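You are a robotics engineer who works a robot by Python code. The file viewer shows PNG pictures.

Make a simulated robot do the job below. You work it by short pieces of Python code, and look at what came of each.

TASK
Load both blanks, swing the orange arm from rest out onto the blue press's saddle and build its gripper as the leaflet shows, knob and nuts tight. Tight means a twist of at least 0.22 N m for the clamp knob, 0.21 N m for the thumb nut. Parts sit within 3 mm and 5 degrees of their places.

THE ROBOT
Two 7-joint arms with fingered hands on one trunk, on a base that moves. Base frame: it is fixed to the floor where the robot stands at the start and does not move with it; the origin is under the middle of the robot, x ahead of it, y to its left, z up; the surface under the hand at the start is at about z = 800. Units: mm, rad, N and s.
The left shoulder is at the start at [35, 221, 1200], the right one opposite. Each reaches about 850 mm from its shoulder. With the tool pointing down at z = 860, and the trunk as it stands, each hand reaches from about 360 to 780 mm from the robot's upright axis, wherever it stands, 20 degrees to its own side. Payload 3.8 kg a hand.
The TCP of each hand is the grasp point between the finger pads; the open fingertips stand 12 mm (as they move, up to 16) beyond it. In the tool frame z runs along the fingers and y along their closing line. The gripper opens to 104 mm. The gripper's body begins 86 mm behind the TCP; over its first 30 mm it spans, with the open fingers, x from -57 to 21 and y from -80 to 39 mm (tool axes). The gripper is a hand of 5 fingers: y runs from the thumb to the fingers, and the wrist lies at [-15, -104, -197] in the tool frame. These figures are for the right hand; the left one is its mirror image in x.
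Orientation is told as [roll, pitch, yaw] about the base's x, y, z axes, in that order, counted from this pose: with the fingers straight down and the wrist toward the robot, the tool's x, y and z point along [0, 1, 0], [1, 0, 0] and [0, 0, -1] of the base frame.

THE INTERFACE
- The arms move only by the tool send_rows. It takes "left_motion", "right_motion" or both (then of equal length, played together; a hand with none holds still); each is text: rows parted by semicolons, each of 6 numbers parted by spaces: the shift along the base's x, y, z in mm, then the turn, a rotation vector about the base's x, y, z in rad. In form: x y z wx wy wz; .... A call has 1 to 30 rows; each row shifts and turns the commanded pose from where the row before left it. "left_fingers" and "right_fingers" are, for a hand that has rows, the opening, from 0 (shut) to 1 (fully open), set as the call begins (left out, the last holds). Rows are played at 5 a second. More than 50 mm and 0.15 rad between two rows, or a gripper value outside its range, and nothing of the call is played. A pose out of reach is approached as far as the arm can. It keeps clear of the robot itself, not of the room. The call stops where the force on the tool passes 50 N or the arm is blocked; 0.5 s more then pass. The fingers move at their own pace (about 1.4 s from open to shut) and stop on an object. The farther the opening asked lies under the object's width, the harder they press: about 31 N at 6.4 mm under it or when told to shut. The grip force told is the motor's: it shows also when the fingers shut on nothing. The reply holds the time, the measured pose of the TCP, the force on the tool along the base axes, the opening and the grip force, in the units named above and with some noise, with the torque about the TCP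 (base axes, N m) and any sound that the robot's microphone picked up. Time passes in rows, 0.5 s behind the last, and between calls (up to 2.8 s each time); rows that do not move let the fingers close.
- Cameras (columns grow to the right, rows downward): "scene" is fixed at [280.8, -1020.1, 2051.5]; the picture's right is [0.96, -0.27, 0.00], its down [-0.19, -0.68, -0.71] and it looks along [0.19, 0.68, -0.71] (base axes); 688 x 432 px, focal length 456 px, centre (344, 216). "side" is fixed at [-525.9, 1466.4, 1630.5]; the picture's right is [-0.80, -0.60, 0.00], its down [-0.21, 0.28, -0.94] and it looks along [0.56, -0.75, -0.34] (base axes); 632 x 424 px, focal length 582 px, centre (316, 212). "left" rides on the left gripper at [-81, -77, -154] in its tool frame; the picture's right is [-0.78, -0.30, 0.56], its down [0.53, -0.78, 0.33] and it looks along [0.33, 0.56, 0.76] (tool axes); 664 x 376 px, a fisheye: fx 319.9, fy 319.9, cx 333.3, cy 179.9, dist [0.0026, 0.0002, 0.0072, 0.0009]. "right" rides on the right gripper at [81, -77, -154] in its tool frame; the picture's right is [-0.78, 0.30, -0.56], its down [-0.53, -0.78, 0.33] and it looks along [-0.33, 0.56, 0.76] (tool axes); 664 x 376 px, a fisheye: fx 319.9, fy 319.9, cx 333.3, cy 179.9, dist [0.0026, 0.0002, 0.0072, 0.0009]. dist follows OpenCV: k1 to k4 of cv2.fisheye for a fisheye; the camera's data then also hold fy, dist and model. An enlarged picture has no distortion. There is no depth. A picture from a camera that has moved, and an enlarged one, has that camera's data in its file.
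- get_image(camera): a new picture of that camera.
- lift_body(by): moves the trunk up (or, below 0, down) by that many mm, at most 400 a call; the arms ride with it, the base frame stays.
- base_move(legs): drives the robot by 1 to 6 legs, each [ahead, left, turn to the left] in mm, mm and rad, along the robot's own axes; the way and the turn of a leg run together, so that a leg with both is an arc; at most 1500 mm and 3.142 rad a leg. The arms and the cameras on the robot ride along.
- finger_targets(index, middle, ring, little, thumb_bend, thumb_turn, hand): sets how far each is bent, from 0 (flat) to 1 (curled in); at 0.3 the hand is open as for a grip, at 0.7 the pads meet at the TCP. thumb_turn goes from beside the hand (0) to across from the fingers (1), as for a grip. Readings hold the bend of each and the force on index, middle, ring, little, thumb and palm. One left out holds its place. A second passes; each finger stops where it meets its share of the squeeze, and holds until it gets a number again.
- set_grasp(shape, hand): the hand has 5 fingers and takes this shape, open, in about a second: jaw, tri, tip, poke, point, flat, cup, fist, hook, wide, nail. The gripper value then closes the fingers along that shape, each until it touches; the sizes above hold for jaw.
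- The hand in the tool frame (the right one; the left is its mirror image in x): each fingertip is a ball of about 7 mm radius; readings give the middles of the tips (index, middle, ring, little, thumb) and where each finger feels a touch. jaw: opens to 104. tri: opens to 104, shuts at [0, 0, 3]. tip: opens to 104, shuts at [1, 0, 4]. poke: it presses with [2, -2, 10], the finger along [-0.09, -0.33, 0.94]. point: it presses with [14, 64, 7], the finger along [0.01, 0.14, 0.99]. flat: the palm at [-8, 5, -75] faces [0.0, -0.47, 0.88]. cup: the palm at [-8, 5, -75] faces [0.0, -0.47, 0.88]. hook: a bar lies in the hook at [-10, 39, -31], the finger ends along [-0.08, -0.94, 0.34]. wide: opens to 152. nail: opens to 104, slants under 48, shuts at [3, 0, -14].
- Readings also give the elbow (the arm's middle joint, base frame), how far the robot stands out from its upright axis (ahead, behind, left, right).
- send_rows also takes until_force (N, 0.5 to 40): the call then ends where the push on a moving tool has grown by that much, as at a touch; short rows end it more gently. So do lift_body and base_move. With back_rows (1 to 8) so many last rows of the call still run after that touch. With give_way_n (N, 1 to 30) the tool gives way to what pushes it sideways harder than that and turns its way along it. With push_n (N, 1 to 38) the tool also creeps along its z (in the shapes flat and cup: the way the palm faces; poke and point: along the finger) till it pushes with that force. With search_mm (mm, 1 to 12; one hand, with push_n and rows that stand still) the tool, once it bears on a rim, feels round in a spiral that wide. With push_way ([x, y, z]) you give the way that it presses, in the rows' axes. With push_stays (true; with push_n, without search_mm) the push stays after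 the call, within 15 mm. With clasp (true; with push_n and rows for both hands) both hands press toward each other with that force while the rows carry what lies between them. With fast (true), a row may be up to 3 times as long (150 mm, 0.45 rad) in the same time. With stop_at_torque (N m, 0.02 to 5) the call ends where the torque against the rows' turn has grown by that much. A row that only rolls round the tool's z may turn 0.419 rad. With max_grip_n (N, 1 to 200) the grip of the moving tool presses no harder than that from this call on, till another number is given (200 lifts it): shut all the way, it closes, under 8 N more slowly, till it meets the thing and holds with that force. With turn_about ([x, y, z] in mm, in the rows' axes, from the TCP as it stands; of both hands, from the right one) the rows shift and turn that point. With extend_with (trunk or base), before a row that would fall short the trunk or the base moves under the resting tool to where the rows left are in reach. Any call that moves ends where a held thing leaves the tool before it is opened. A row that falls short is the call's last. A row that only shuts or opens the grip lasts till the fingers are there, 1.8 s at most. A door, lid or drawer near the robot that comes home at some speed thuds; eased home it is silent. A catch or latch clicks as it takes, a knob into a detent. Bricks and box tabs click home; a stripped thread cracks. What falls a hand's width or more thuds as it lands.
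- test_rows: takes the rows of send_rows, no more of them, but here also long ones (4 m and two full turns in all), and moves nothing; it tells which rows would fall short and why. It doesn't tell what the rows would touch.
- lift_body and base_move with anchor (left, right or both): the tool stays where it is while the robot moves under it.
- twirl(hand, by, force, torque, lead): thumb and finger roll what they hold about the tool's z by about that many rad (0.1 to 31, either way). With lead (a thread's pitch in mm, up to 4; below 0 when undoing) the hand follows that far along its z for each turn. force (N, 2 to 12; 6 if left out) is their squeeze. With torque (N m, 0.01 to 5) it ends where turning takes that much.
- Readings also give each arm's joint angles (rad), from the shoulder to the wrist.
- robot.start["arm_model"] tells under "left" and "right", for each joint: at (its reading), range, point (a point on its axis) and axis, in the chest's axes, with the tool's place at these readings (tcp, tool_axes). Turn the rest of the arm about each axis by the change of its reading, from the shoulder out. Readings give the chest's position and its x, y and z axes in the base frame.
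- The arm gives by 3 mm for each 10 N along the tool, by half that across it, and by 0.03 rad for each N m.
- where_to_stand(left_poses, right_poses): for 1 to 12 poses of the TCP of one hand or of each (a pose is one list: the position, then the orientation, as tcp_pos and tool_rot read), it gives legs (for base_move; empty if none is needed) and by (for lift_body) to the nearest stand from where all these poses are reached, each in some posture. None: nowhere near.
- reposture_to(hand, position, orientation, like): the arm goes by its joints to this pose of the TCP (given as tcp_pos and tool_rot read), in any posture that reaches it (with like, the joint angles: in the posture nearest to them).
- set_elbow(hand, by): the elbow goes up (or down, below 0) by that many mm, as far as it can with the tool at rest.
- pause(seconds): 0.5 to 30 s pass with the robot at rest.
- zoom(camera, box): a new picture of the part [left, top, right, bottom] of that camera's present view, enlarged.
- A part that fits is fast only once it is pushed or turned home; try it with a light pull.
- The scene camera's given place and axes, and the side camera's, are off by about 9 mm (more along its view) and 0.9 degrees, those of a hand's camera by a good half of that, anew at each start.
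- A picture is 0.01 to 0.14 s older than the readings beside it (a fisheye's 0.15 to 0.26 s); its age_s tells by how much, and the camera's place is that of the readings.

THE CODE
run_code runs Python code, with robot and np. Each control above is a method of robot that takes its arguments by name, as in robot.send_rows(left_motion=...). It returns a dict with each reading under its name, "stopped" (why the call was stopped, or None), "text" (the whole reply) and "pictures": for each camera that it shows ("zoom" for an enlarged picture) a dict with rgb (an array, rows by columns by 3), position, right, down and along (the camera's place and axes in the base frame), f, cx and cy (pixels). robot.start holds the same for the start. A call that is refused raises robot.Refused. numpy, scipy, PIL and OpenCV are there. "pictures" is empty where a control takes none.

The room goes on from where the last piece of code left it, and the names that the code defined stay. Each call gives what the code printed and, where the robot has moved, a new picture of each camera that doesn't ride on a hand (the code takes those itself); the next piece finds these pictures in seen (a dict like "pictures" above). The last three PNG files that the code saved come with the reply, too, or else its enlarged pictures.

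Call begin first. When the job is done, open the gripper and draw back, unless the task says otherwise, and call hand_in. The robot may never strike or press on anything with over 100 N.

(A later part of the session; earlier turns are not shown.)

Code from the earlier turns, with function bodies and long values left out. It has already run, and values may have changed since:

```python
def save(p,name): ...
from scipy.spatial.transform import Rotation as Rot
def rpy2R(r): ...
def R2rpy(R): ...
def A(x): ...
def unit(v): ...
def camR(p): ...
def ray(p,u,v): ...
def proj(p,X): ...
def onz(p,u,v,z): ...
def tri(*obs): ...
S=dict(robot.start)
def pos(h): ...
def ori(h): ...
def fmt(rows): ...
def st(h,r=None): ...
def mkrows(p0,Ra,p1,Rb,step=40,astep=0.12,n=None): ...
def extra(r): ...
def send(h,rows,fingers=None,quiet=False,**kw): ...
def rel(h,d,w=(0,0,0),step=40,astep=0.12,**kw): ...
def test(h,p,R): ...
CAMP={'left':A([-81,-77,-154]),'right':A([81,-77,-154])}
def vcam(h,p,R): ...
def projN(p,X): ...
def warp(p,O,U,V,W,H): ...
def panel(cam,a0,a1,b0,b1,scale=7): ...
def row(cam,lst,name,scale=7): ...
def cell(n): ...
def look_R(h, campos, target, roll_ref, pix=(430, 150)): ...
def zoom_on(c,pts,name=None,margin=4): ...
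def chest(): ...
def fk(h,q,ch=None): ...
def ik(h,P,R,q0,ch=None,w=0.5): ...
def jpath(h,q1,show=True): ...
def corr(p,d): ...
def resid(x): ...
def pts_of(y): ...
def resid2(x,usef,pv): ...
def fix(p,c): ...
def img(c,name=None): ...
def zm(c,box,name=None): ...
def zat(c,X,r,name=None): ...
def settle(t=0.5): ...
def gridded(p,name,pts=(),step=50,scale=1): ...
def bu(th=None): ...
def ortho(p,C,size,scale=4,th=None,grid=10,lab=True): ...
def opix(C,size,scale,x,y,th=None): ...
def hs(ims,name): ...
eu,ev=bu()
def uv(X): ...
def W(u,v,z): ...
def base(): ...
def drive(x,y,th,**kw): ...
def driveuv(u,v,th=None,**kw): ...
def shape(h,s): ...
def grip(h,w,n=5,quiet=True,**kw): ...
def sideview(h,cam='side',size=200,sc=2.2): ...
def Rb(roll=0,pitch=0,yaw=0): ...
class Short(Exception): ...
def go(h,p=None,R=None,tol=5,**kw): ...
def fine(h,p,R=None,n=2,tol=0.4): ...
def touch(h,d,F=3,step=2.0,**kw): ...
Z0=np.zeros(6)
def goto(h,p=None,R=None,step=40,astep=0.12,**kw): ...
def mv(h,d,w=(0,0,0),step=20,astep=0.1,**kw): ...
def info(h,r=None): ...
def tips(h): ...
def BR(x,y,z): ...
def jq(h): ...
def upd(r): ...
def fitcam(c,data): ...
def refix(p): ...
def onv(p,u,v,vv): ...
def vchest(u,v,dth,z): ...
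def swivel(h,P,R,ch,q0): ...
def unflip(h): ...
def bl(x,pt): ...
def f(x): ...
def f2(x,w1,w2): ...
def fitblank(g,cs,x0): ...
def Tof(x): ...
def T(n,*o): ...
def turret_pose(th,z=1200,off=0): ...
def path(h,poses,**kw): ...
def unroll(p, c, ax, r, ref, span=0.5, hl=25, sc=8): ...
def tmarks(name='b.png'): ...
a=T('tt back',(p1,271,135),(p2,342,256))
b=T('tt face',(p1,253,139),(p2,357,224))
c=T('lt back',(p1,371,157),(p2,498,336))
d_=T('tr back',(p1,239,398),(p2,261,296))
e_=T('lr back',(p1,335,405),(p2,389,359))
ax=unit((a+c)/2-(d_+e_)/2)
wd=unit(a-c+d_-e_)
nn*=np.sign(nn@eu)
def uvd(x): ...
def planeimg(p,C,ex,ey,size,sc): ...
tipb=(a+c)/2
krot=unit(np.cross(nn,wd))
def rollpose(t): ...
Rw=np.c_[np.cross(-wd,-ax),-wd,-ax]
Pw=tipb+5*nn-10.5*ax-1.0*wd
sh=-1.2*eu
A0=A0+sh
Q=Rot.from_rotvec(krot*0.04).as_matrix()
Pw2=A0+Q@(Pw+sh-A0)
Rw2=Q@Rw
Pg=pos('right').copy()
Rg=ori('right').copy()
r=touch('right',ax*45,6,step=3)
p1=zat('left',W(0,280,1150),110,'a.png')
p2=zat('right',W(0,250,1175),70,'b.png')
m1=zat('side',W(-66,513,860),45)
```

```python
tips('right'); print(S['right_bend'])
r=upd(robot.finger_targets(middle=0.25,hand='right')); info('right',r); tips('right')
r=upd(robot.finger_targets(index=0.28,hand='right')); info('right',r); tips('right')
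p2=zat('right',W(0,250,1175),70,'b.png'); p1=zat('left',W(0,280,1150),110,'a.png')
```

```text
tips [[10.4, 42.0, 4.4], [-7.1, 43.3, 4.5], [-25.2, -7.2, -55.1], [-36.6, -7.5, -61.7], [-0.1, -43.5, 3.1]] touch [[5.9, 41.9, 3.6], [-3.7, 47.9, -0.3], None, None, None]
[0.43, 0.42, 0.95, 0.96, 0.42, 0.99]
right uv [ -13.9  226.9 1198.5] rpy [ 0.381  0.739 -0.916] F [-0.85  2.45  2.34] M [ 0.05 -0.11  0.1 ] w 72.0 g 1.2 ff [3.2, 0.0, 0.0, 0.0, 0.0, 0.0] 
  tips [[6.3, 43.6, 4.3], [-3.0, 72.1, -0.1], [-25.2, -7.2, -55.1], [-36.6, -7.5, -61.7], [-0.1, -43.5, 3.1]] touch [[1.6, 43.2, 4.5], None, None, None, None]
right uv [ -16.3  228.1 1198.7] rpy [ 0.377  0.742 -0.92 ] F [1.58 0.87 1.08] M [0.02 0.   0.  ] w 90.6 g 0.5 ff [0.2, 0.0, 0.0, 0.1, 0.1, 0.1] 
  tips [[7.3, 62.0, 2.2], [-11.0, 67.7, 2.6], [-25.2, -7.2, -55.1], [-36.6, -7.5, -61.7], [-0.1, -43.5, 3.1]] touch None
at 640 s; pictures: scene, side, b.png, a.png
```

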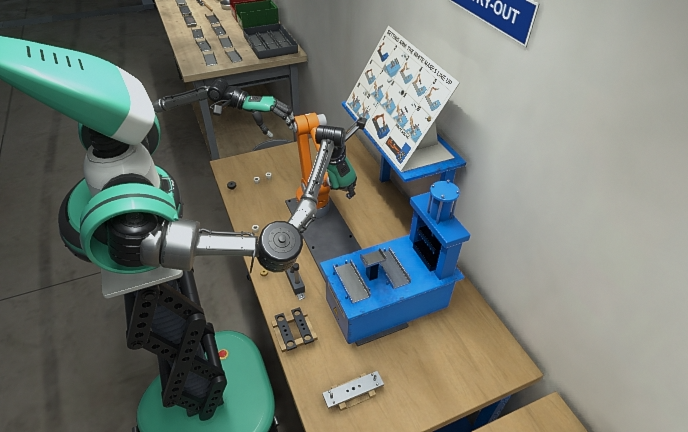

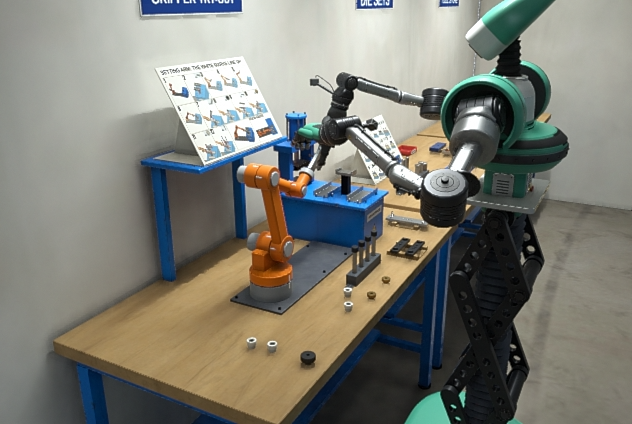

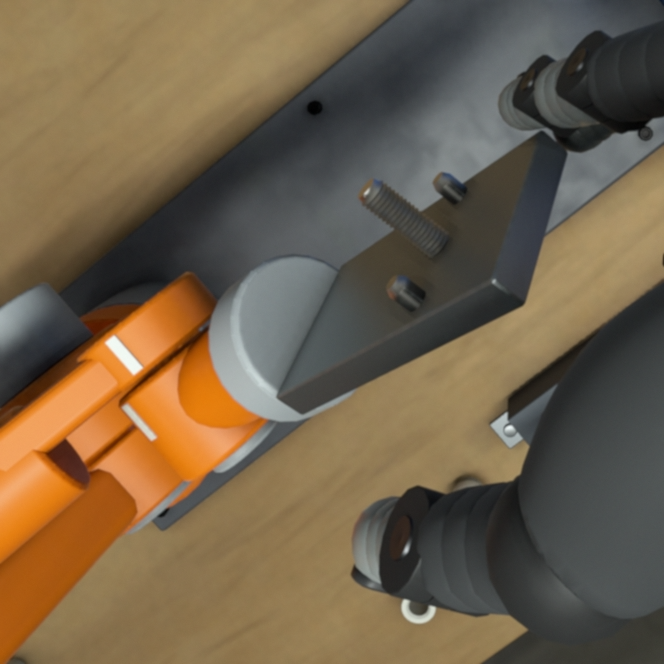

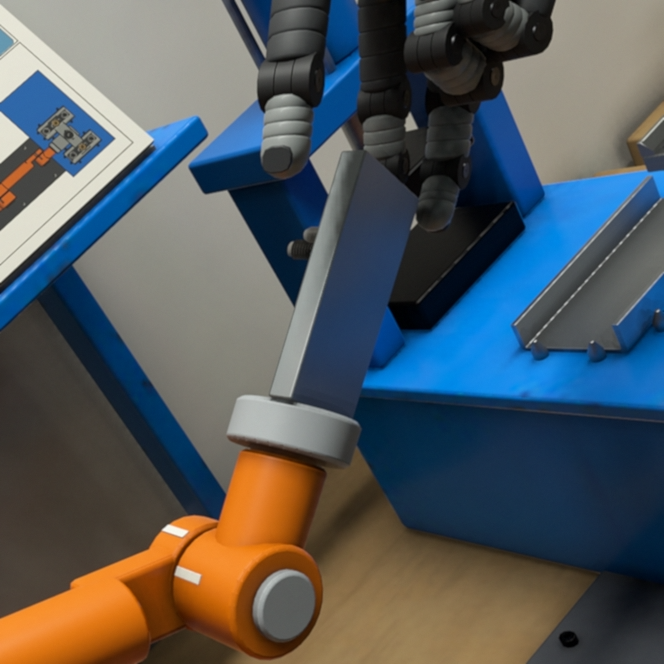

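```python
import inspect
settle(0.5); info('right'); info('left'); tips('right')
p1=img('left','l.png'); p2=img('right','r.png'); ps=zat('side',W(-2,300,1120),220,'s.png')
```

```text
right uv [ -16.3  228.3 1198.8] rpy [ 0.377  0.742 -0.92 ] F [-0.3  0.4 -0.2] M [ 0.02 -0.02  0.  ] w 90.5 g 0.2 ff [0.1, 0.0, 0.0, 0.0, 0.0, 0.0] 
left uv [-119.6  463.5 1236.4] rpy [-0.037 -0.541 -0.374] F [ 0.1 -0.3 -0.9] M [ 0.01 -0.01 -0.02] w 66.6 g 0.0 ff [0.0, 0.1, 0.0, 0.0, 0.0, 0.0] 
  tips [[7.3, 62.0, 2.2], [-11.0, 67.7, 2.6], [-25.2, -7.2, -55.1], [-36.6, -7.5, -61.7], [-0.3, -43.5, 2.5]] touch None
at 640 s; pictures: scene, side, l.png, r.png, s.png
```

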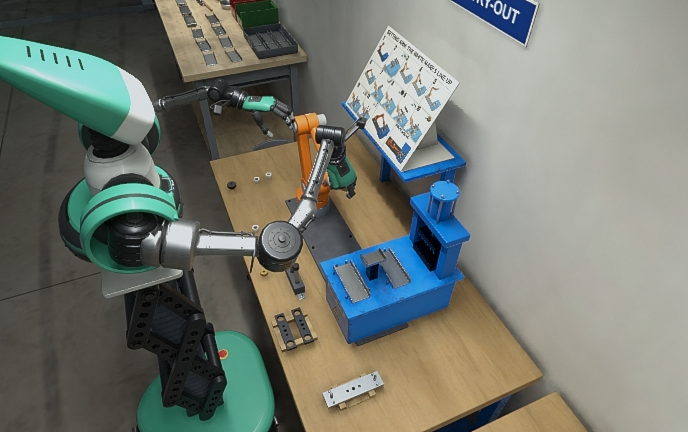

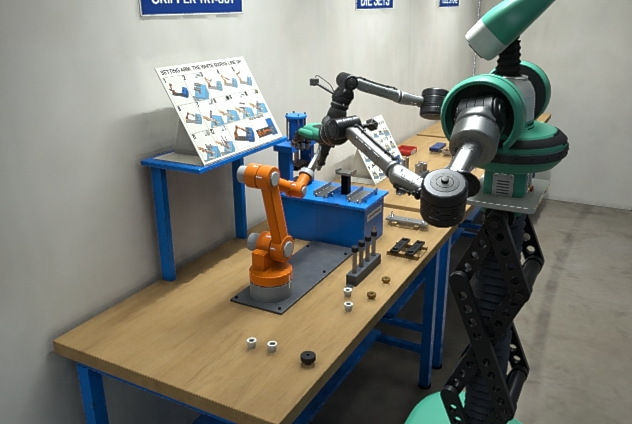

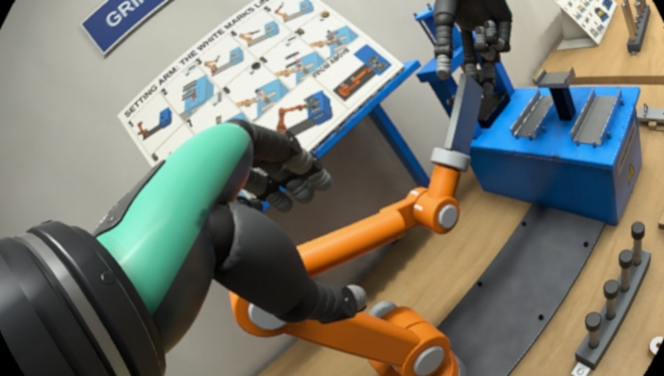

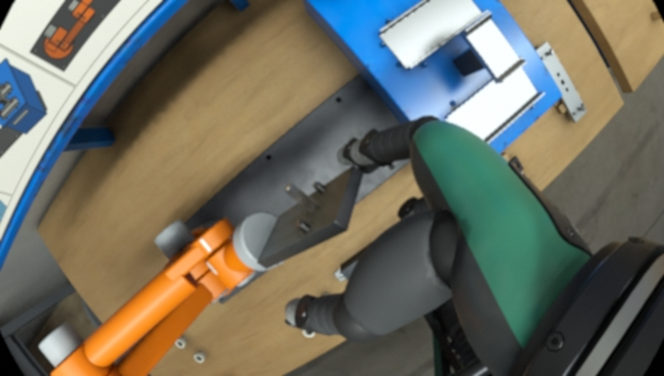

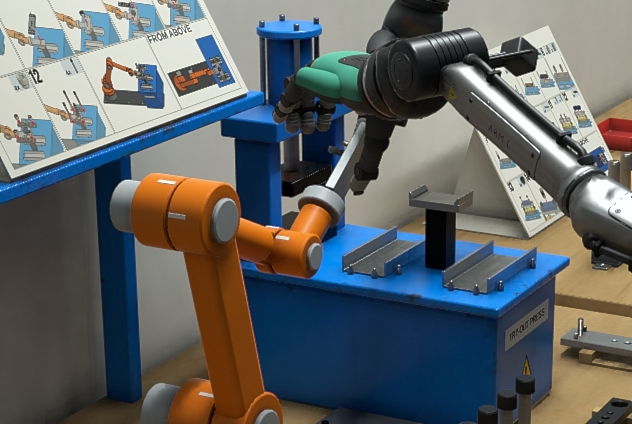

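```python
mv('right',(-0.78*ev+np.array([0,0,0.62]))*35)
shape('right','tip'); grip('right',28,n=7); tips('right'); info('right')
settle(0.5)
Xp=W(-4,270,1140)
p1=zat('left',Xp,75,'l.png'); p2=zat('right',Xp,75,'r.png')
print(p1['rgb'].shape,p2['rgb'].shape)
```

```text
right uv [ -15.8  201.1 1219.9] rpy [ 0.377  0.742 -0.92 ] F [ 0.31 -0.2   0.38] M [-0.02 -0.01  0.02] w 90.3 g 0.1 ff [0.0, 0.1, 0.0, 0.0, 0.0, 0.1] 
  tips [[0.7, 21.5, 3.3], [-9.2, -3.7, -47.6], [-25.2, -7.2, -55.1], [-36.6, -7.5, -61.7], [0.5, -22.1, 3.3]] touch None
right uv [ -15.8  201.2 1219.9] rpy [ 0.377  0.742 -0.92 ] F [ 0.2  0.5 -0.3] M [-0.01 -0.01  0.03] w 28.9 g 0.2 ff [0.0, 0.1, 0.0, 0.0, 0.0, 0.1] 
(664, 664, 3) (664, 664, 3)
at 646 s; pictures: scene, side, l.png, r.png
```

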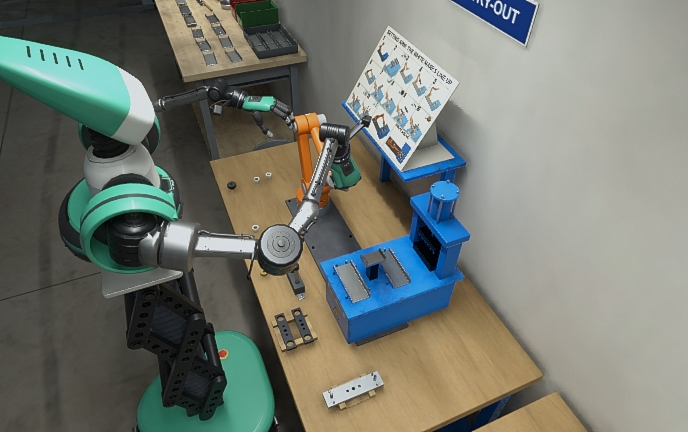

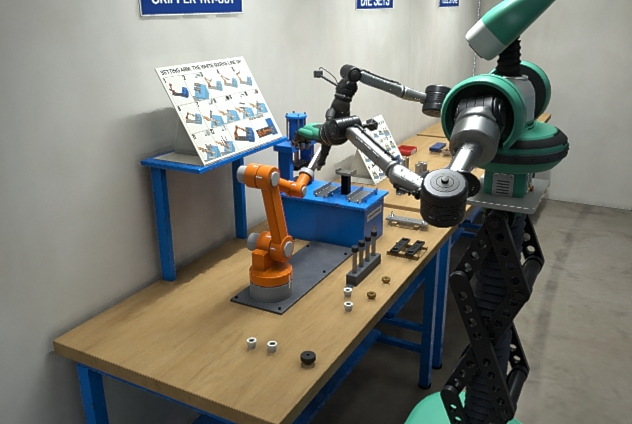

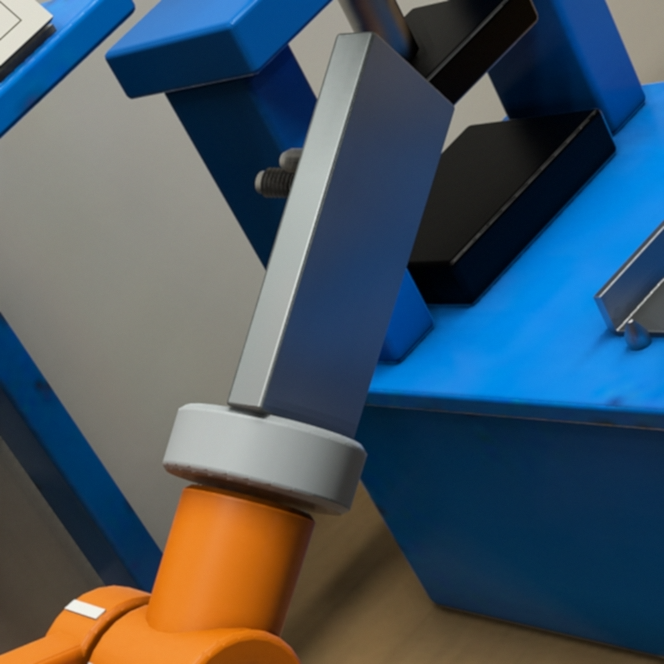

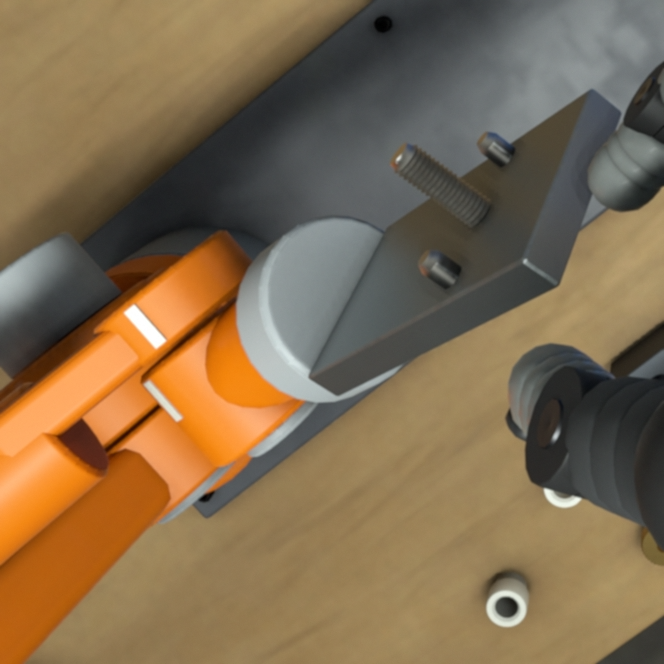

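```python
ttf=T('ttf',(p1,338,36),(p2,524,262)); ttb=T('ttb',(p1,372,33),(p2,556,286)); ltb=T('ltb',(p1,453,106),(p2,620,112))
trf=T('trf',(p1,229,403),(p2,310,376)); trb=T('trb',(p1,264,409),(p2,336,395))
ax=unit((ttf-trf)+(ttb-trb)); wd=unit(ttb-ltb); 
B=np.array([eu,ev,[0,0,1]])
print('ax',B@ax,np.degrees(np.arcsin(ax[2])),np.linalg.norm(ttf-trf),'wd',B@wd,np.linalg.norm(ttb-ltb),ax@wd)
pit=np.arcsin(ax[2]); ax=-ev*np.cos(pit)+np.array([0,0,1])*np.sin(pit); up_=np.cross(ax,eu)
print(B@up_, 'roll',np.degrees(np.arctan2(-wd@eu,wd@up_)))
tipc=(ttb+ltb)/2+(ttf-ttb); print('tip axis point',uv(tipc), 'wrist',uv(tipc-166*ax))
Rr=ori('right'); print(B@Rr, 'thumb angle',np.degrees(np.arctan2(-Rr[:,1]@up_,-Rr[:,1]@eu)))
```

```text
ttf [  -9.2  216.5 1198. ] [1.1, 1.1]
ttb [ -17.4  215.1 1196.2] [0.9, 0.9]
ltb [  -3.2  189.1 1157. ] [0.9, 0.9]
trf [  -9.2  295.  1146.3] [1.2, 1.2]
trb [ -17.9  293.8 1143.9] [0.6, 0.6]
ax [ 0.002 -0.834  0.552] 33.48191243860533 94.01724180413599 wd [-0.288  0.529  0.798] 49.13041418604261 -0.001736558734862215
[0.    0.552 0.834] roll 16.749032610135497
tip axis point [  -2.144  203.477 1178.44 ] wrist [  -2.144  341.931 1086.862]
[[ 0.933  0.36   0.014]
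 [ 0.238 -0.643  0.728]
 [ 0.271 -0.676 -0.685]] thumb angle 111.42441429890016
at 646 s; pictures: none, as the robot has not moved
```

```python
def keypose(th_deg,r_deg,depth=10,tip=None,axx=None):
    tip=tipc if tip is None else tip; a_=ax if axx is None else axx; u_=np.cross(a_,eu)
    t=np.radians(th_deg); r=np.radians(r_deg)
    y=-(np.cos(t)*eu+np.sin(t)*u_); z=-a_; x=np.cross(y,z)
    n_=np.cos(r)*eu+np.sin(r)*u_
    return tip-5*n_-depth*a_, np.array([x,y,z]).T
P_,R_=keypose(58,18,-35); print(uv(P_),R2rpy(R_)); print(test('right',P_,R_))
P_,R_=keypose(58,18,10); print(test('right',P_,R_))
P_,R_=keypose(150,90,10); print(test('right',P_,R_))
print(jq('right'))
```

```text
[  -6.899  173.433 1196.459] [-0.675  0.786 -2.278]
every row is in reach
right fingertips at the last pose, as now bent (base frame): [[564.0, -53.0, 1180.0], [573.0, -80.0, 1230.0], [561.0, -82.0, 1244.0], [552.0, -85.0, 1254.0], [583.0, -31.0, 1211.0]]
every row is in reach
right fingertips at the last pose, as now bent (base frame): [[558.0, -16.0, 1155.0], [567.0, -43.0, 1205.0], [555.0, -45.0, 1219.0], [546.0, -48.0, 1229.0], [577.0, 6.0, 1186.0]]
every row is in reach
right fingertips at the last pose, as now bent (base frame): [[591.0, -8.0, 1159.0], [570.0, -52.0, 1191.0], [562.0, -67.0, 1185.0], [556.0, -79.0, 1180.0], [552.0, -3.0, 1177.0]]
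   right q [1.314, 0.426, -1.059, 1.422, 1.208, -1.623, 2.173] elbow uv [-289. -102. 1318.] chest [-601.  218. 1375.]
None
at 646 s; pictures: scene, side
```

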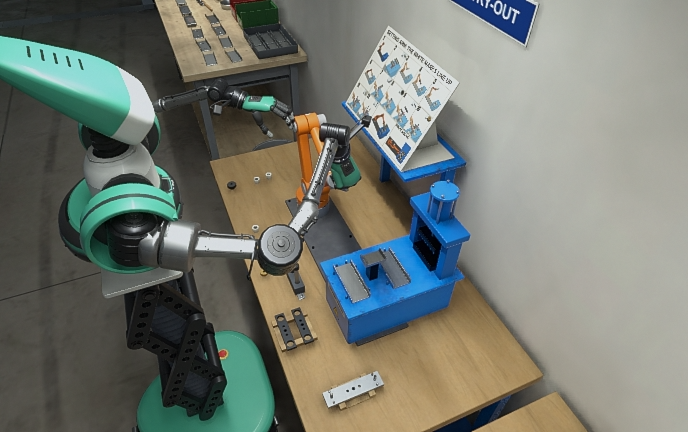

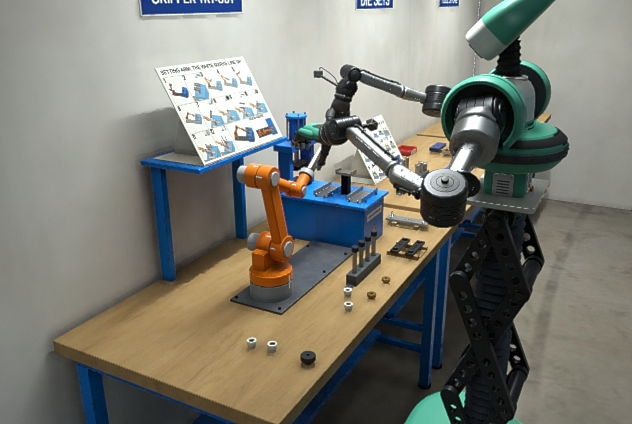

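```python
P_,R_=keypose(58,18,-25); go('right',P_,R_,step=15); fine('right',P_,R_); jq('right')
settle(0.5)
p1=zat('left',tipc,75,'l.png'); p2=zat('right',tipc,60,'r.png'); tips('right')
```

```text
right uv [  -7.1  181.6 1191. ] err [-0.2 -0.2  0.1] rpy [-0.677  0.786 -2.279] F [-0.3  0.   0.4] w 28.9  
right fine uv [  -7.1  181.6 1191. ] err [-0.2 -0.2  0.1] [0.001 0.001 0.   ]
   right q [1.363, 0.192, -0.967, 0.719, 1.531, -1.88, 2.506] elbow uv [-271.  -35. 1332.] chest [-602.  217. 1378.]
  tips [[0.7, 21.5, 3.3], [-9.2, -3.7, -47.6], [-25.2, -7.2, -55.1], [-36.6, -7.5, -61.7], [0.5, -22.1, 3.3]] touch None
at 649 s; pictures: scene, side, l.png, r.png
```

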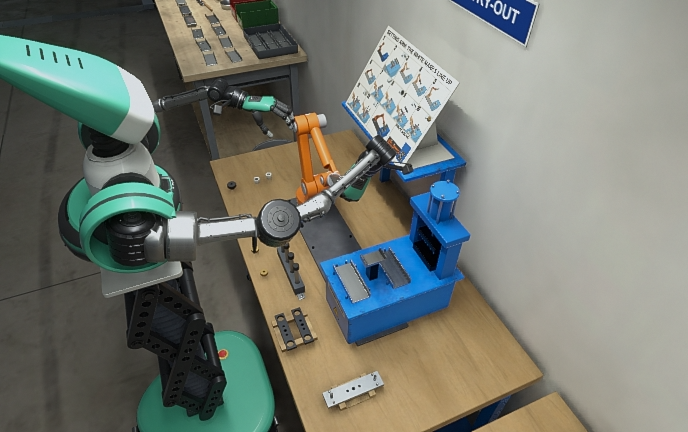

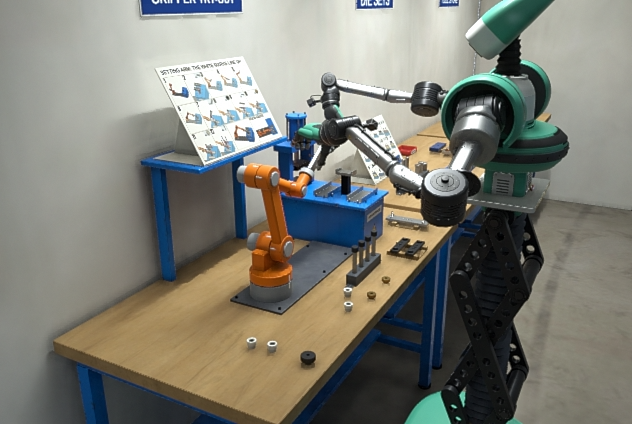

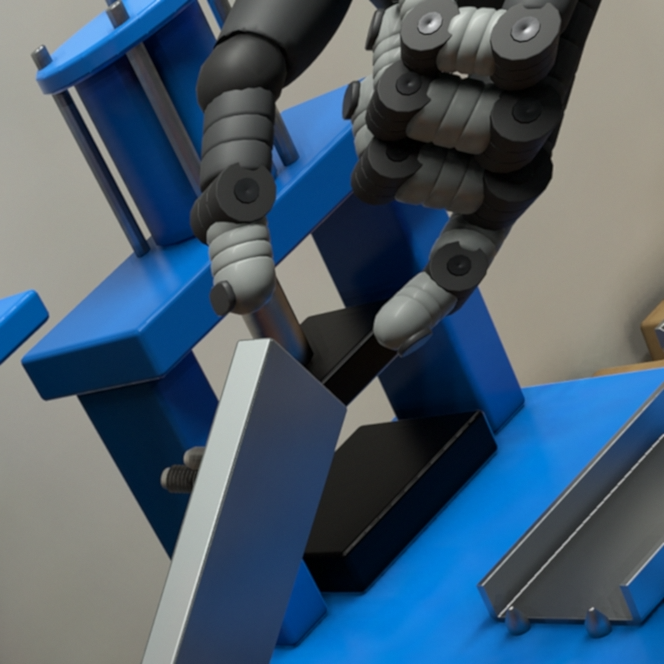

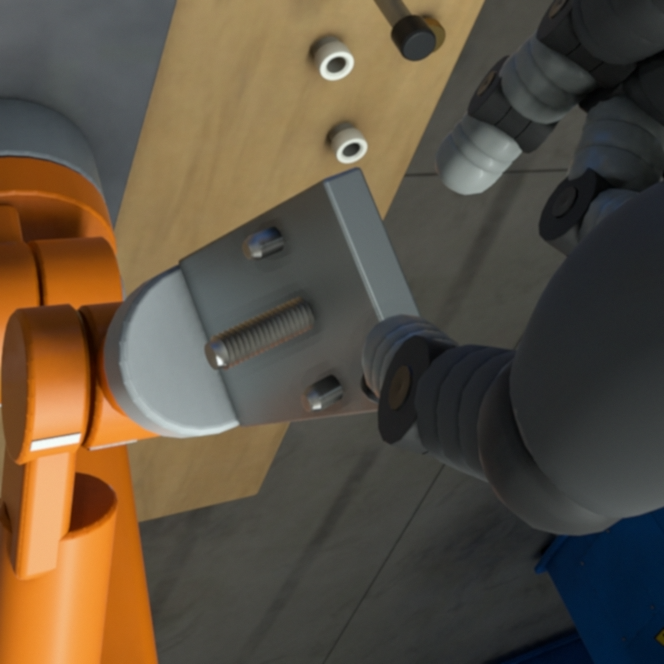

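```python
touch('right',-ax*36,F=3,step=3); settle(0.5); info('right'); tips('right')
P_,R_=keypose(58,18,11); print((pos('right')-P_).round(1))
p1=zat('left',tipc,60,'l.png'); p2=zat('right',tipc,50,'r.png')
```

```text
right touch uv [  -8.5  212.1 1171.9] F [ 0.  -0.1 -0.3] M [ 0.    0.   -0.02] ff [0.0, 0.0, 0.1, 0.1, 0.0, 0.0] None 
right uv [  -8.2  212.3 1171.9] rpy [-0.677  0.786 -2.277] F [ 0.1 -0.1  0.1] M [ 0.01  0.   -0.01] w 28.9 g 0.0 ff [0.1, 0.0, 0.1, 0.0, 0.1, 0.1] 
  tips [[0.7, 21.5, 3.3], [-9.2, -3.7, -47.6], [-25.2, -7.2, -55.1], [-36.6, -7.5, -61.7], [0.5, -22.1, 3.3]] touch None
[-1.3  0.3  0.8]
at 652 s; pictures: scene, side, l.png, r.png
```

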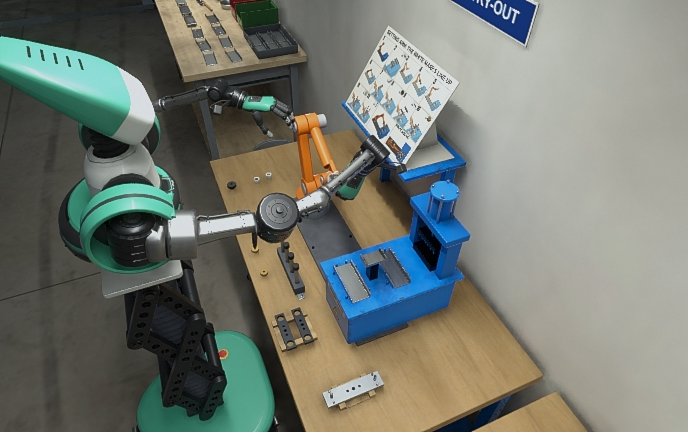

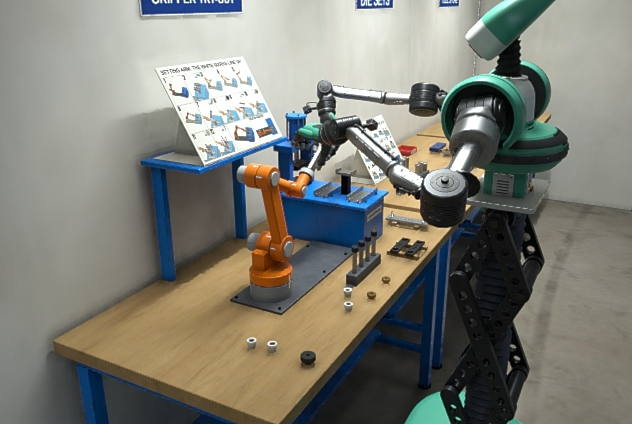

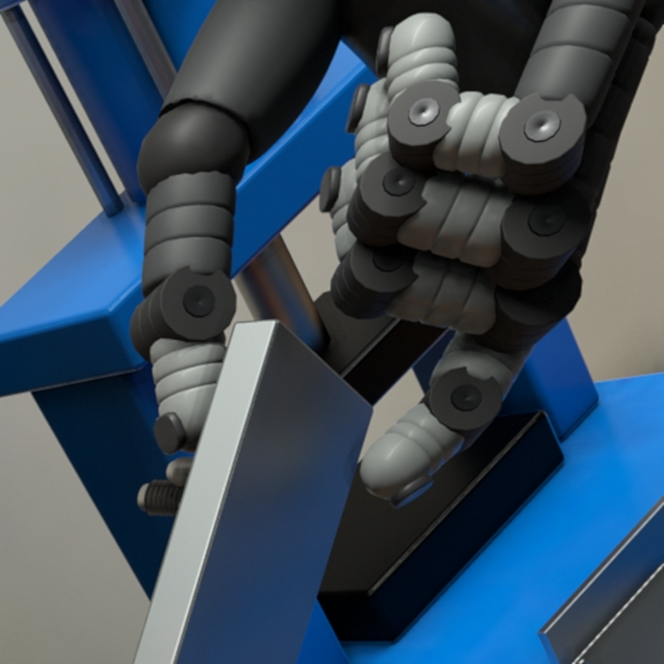

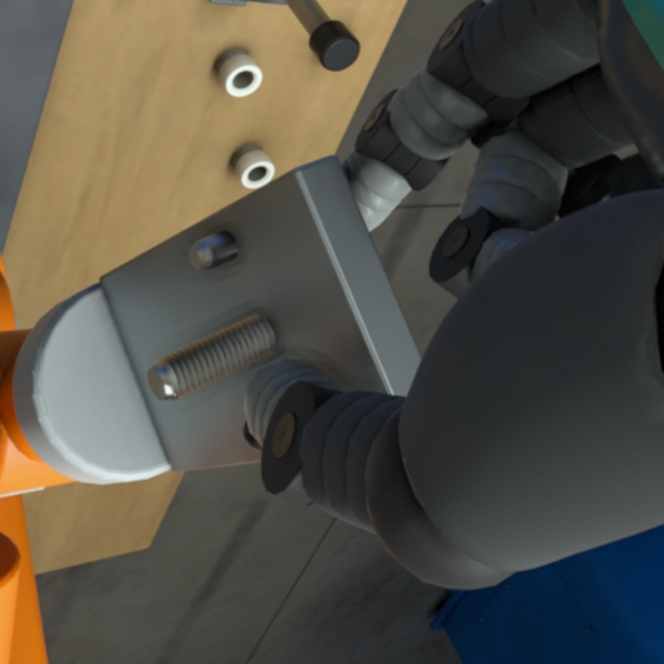

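```python
def keystep(th,r,depth=11):
    P_,R_=keypose(th,r,depth)
    d=P_-pos('right'); w=Rot.from_matrix(R_@ori('right').T).as_rotvec()
    n=max(2,int(np.ceil(np.linalg.norm(w)/0.04)))
    rr=send('right',[np.r_[d/n,w/n]]*n+[Z0]*2,quiet=True)
    F=A(S['right_force']); M=A(S['right_moment'])
    print(th,'F u/up/ax',np.round([F@eu,F@np.cross(ax,eu),F@ax],1),'Max',round(M@ax,3),'ff',S['right_finger forces'],'w',S['right_width'],'err',(B@(pos('right')-P_)).round(1),rr['stopped'] or '')
    return F,M
for th in [64,70,75,80,85]:
    F,M=keystep(th,max(18,th-57))
    if np.linalg.norm(F)>10 or abs(M@ax)>0.6: break
tips('right')
p1=zat('left',tipc,60,'l.png'); p2=zat('right',tipc,50,'r.png')
```

```text
64 F u/up/ax [ 0.1 -0.4  0.1] Max 0.004 ff [0.0, 0.0, 0.0, 0.1, 0.0, 0.0] w 28.9 err [ 0.6 -0.9 -1.3] 
70 F u/up/ax [0.3 0.1 0.2] Max -0.028 ff [0.1, 0.1, 0.1, 0.0, 0.5, 0.0] w 29.2 err [0.2 0.7 0.1] 
75 F u/up/ax [ 1.2 -0.2 -0.1] Max 0.007 ff [0.1, 0.0, 0.1, 0.0, 1.3, 0.0] w 25.3 err [ 0.4 -0.4  0.8] 
80 F u/up/ax [1.9 0.7 0.9] Max -0.123 ff [1.8, 0.1, 0.0, 0.1, 4.2, 0.0] w 27.6 err [ 0.4  0.4 -0. ] 
85 F u/up/ax [-1.6 -0.1  1.5] Max -0.271 ff [9.3, 0.1, 0.0, 0.0, 8.1, 0.0] w 23.7 err [-2.   0.3 -1.4] 
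  tips [[-0.2, 17.9, 3.6], [-8.6, -4.1, -51.5], [-26.2, -6.6, -59.6], [-36.0, -7.3, -66.3], [7.9, -15.1, 1.5]] touch [[4.0, 16.9, 4.4], None, None, None, [1.7, -13.0, 2.3]]
at 659 s; pictures: scene, side, l.png, r.png
```

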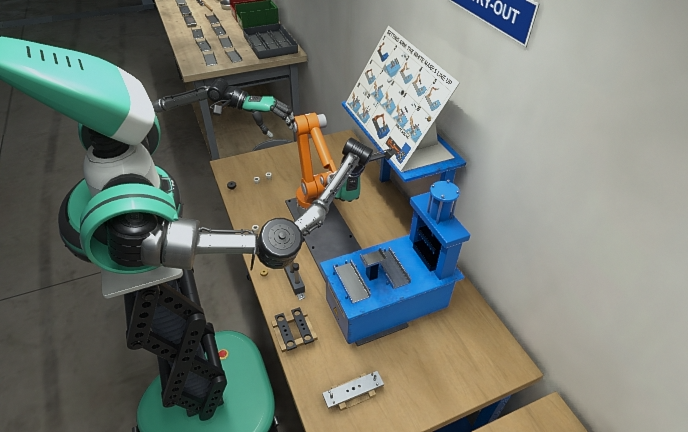

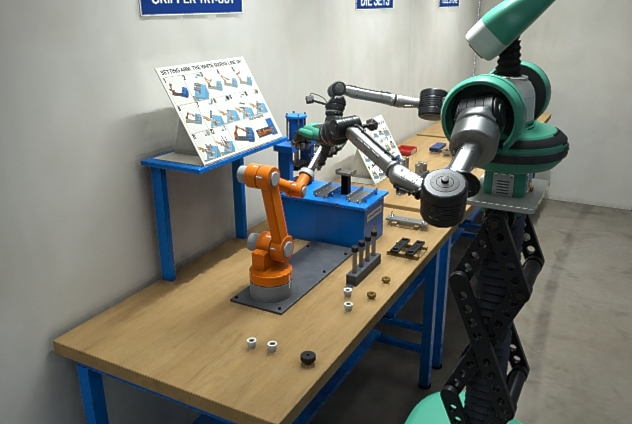

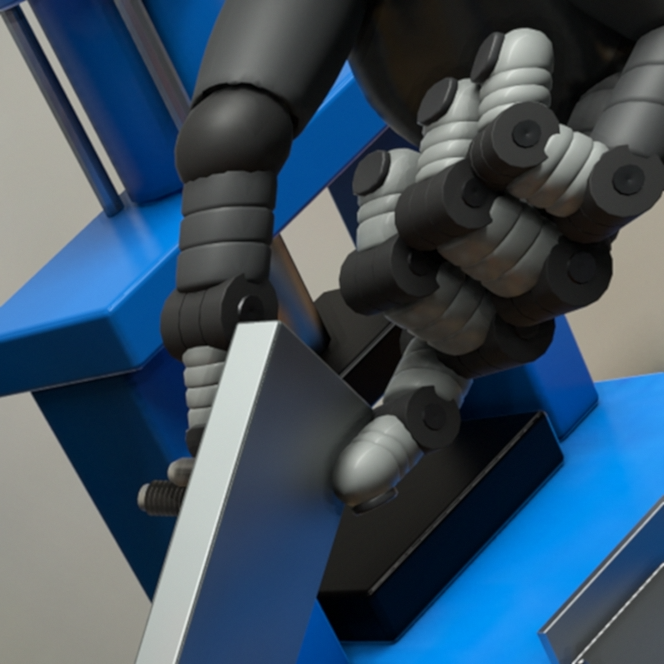

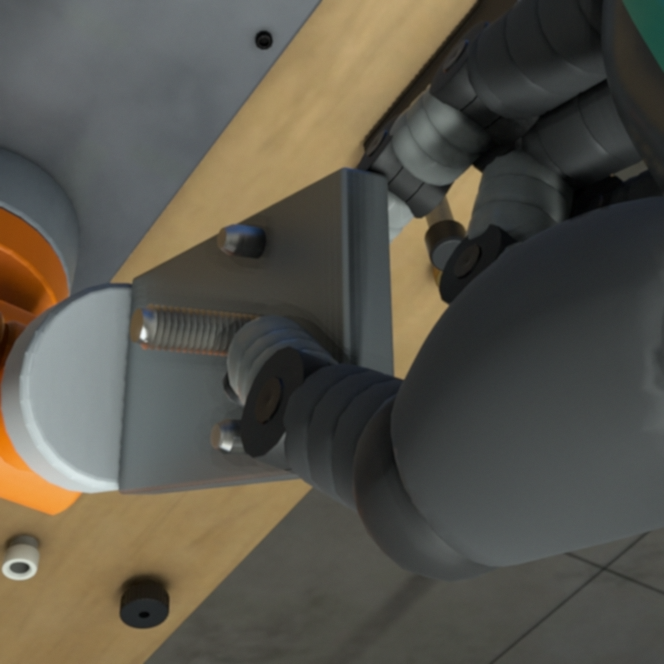

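```python
for th in [90,95,100]:
    F,M=keystep(th,max(18,th-70))
    tips('right')
    if np.linalg.norm(F)>10 or abs(M@ax)>0.55: break
p1=zat('left',tipc,60,'l.png'); p2=zat('right',tipc,50,'r.png')
```

```text
90 F u/up/ax [-3.9 -0.6 -0.3] Max -0.25 ff [8.4, 0.0, 0.0, 0.0, 4.9, 0.0] w 28.7 err [0.4 0.9 1.7] 
  tips [[-1.1, 22.2, 4.8], [-8.2, -4.3, -48.9], [-25.1, -6.8, -57.6], [-35.7, -6.9, -64.1], [5.7, -19.5, 3.3]] touch [[3.5, 20.8, 2.8], None, None, None, [0.0, -18.3, 2.9]]
95 F u/up/ax [-1.5  1.3  0.7] Max -0.255 ff [5.8, 0.0, 0.1, 0.0, 5.5, 0.1] w 26.0 err [ 0.8 -1.2 -0.2] 
  tips [[-1.9, 21.4, 3.9], [-9.0, -5.1, -50.3], [-24.9, -6.5, -59.0], [-35.7, -6.9, -64.1], [5.9, -21.8, 3.1]] touch [[4.1, 19.6, 3.9], None, None, None, [0.0, -20.1, 2.5]]
100 F u/up/ax [-0.9  0.5  2.1] Max -0.269 ff [7.2, 0.0, 0.1, 0.0, 6.6, 0.1] w 28.3 err [ 0.8 -0.7 -0.4] 
  tips [[-1.0, 22.3, 4.2], [-9.2, -4.1, -49.2], [-24.7, -7.0, -57.0], [-35.7, -6.9, -64.1], [5.9, -21.8, 3.1]] touch [[4.5, 19.8, 3.1], None, None, None, [1.0, -19.8, 2.0]]
at 663 s; pictures: scene, side, l.png, r.png
```

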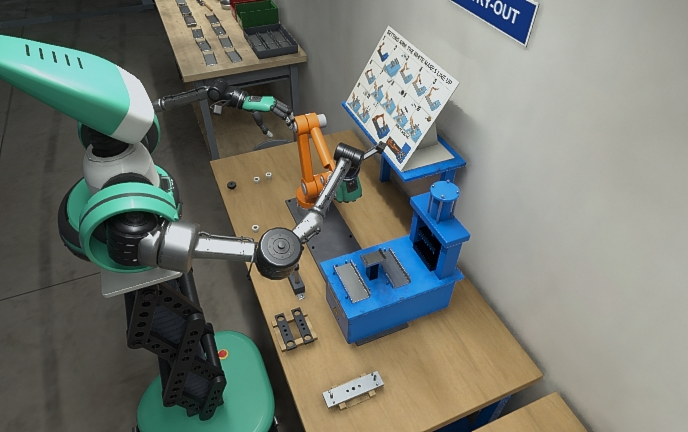

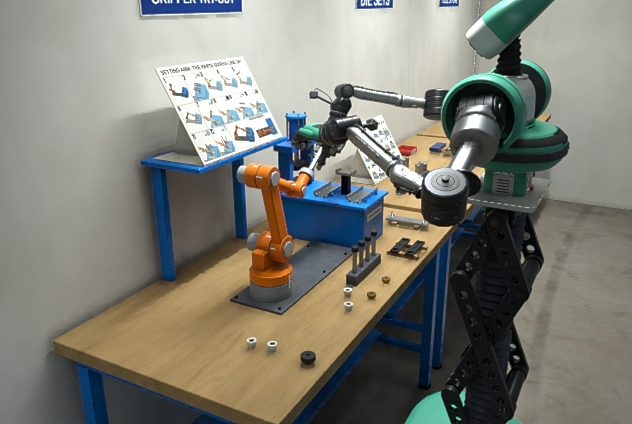

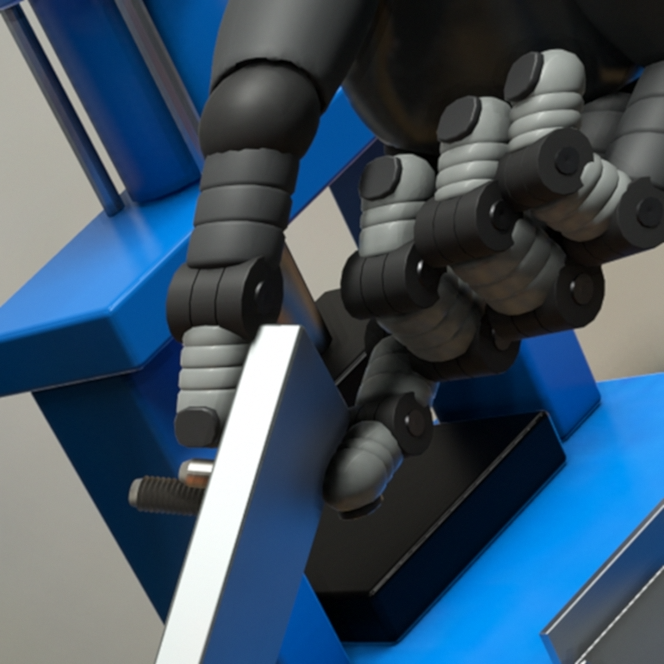

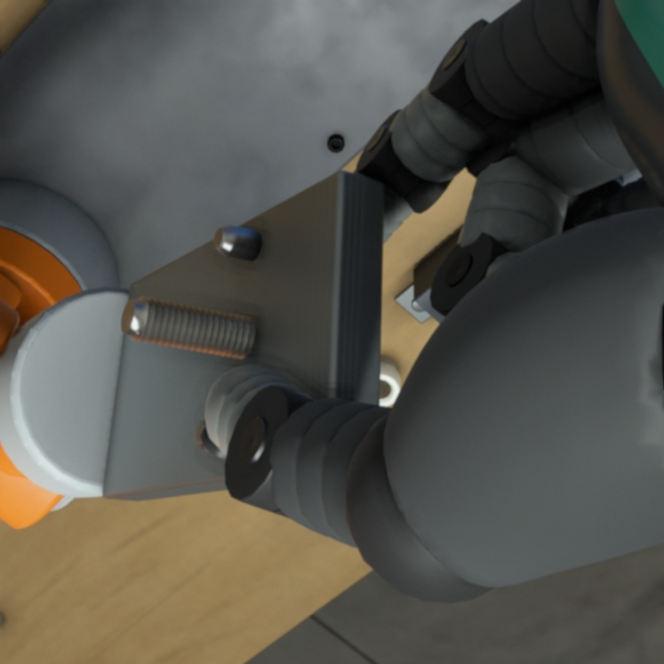

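```python
for th in [108,116,124,132,140,146]:
    F,M=keystep(th,min(90,th-69))
    if np.linalg.norm(F)>10 or abs(M@ax)>0.45: break
tips('right')
p1=zat('left',tipc,60,'l.png'); p2=zat('right',tipc,50,'r.png')
```

```text
108 F u/up/ax [1.  0.9 0.1] Max -0.252 ff [6.2, 0.1, 0.0, 0.1, 6.4, 0.0] w 27.5 err [0.8 0.4 0.3] 
116 F u/up/ax [2.9 0.4 1.5] Max -0.269 ff [6.1, 0.0, 0.0, 0.0, 8.3, 0.1] w 28.6 err [ 0.5 -0.5 -0.8] 
124 F u/up/ax [ 0.9 -0.2 -0. ] Max -0.315 ff [7.9, 0.0, 0.0, 0.1, 7.6, 0.0] w 24.1 err [-0.4 -0.4  0.5] 
132 F u/up/ax [1.6 0.3 3.2] Max -0.282 ff [6.6, 0.0, 0.1, 0.1, 7.4, 0.0] w 23.0 err [-1.   0.9  1.1] 
140 F u/up/ax [2.9 0.8 1.9] Max -0.243 ff [6.0, 0.0, 0.1, 0.0, 8.3, 0.1] w 22.8 err [-0.  -1.3  0.5] 
146 F u/up/ax [ 0.1 -0.2  5.2] Max -0.253 ff [6.4, 0.1, 0.0, 0.1, 8.0, 0.1] w 22.9 err [ 0.7  0.7 -1.6] 
  tips [[-1.6, 21.6, 4.4], [-9.3, -3.9, -49.1], [-24.5, -6.9, -57.2], [-36.6, -8.3, -62.9], [7.9, -19.1, 2.7]] touch [[4.5, 21.5, 4.2], None, None, None, [1.3, -18.4, 2.2]]
at 671 s; pictures: scene, side, l.png, r.png
```

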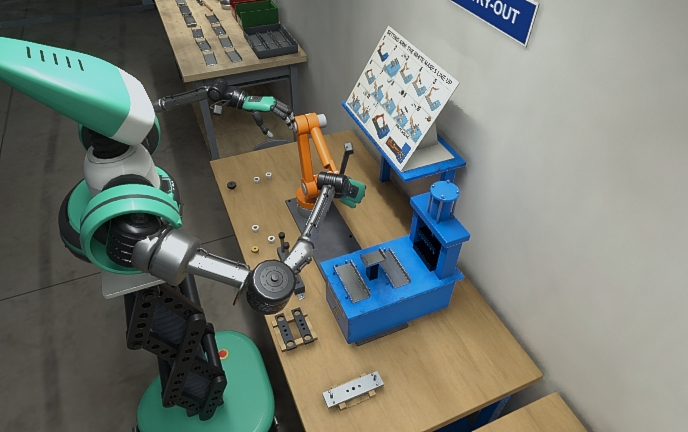

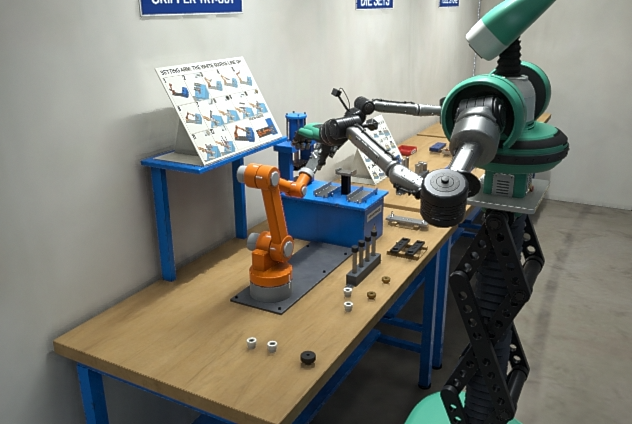

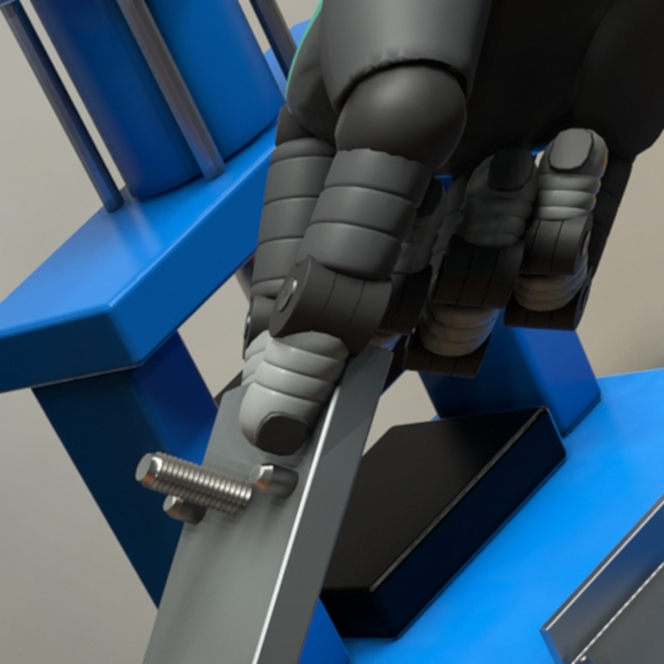

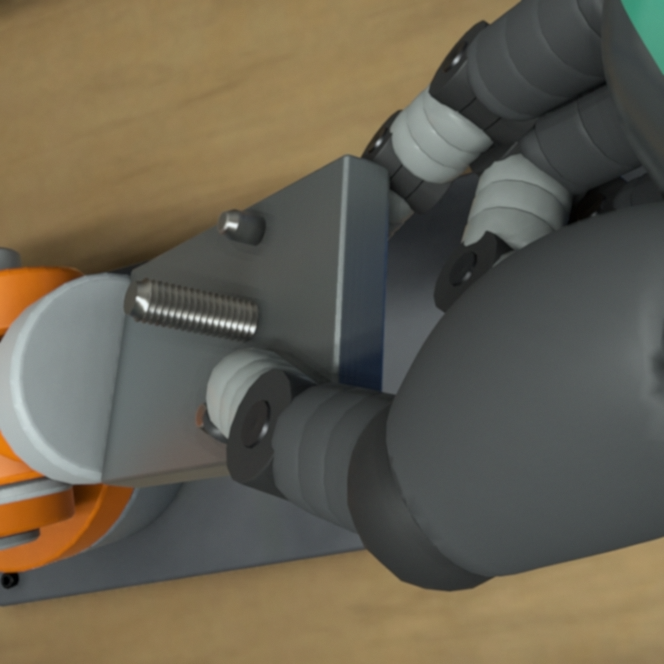

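```python
for th in [151,155,159,163]:
    F,M=keystep(th,min(90,th-69))
    if np.linalg.norm(F)>12 or abs(M@ax)>0.38: break
tips('right')
p1=zat('left',tipc-30*ax,60,'l.png'); p2=zat('right',tipc-20*ax,50,'r.png')
```

```text
151 F u/up/ax [ 2.8 -1.1  1.7] Max -0.292 ff [8.9, 0.1, 0.1, 0.0, 7.5, 0.0] w 22.8 err [-0.2  0.8 -1.1] 
155 F u/up/ax [ 2.2 -0.1  0.3] Max -0.309 ff [9.8, 0.0, 0.0, 0.0, 6.6, 0.1] w 23.0 err [-0.8 -0.5 -0.2] 
159 F u/up/ax [ 0.5 -0.7  1.8] Max -0.281 ff [10.6, 0.1, 0.1, 0.0, 5.3, 0.1] w 22.9 err [ 0.9 -0.2  1.1] 
163 F u/up/ax [ 2. -1.  3.] Max -0.452 ff [12.8, 0.0, 0.0, 0.1, 7.4, 0.0] w 23.0 err [ 0.6 -0.3  0.8] 
  tips [[-1.3, 24.5, 5.2], [-9.3, -3.9, -49.1], [-24.5, -6.9, -57.2], [-36.6, -8.3, -62.9], [7.0, -17.9, 2.6]] touch [[3.5, 23.4, 4.2], None, None, None, [0.8, -17.2, 2.4]]
at 675 s; pictures: scene, side, l.png, r.png
```

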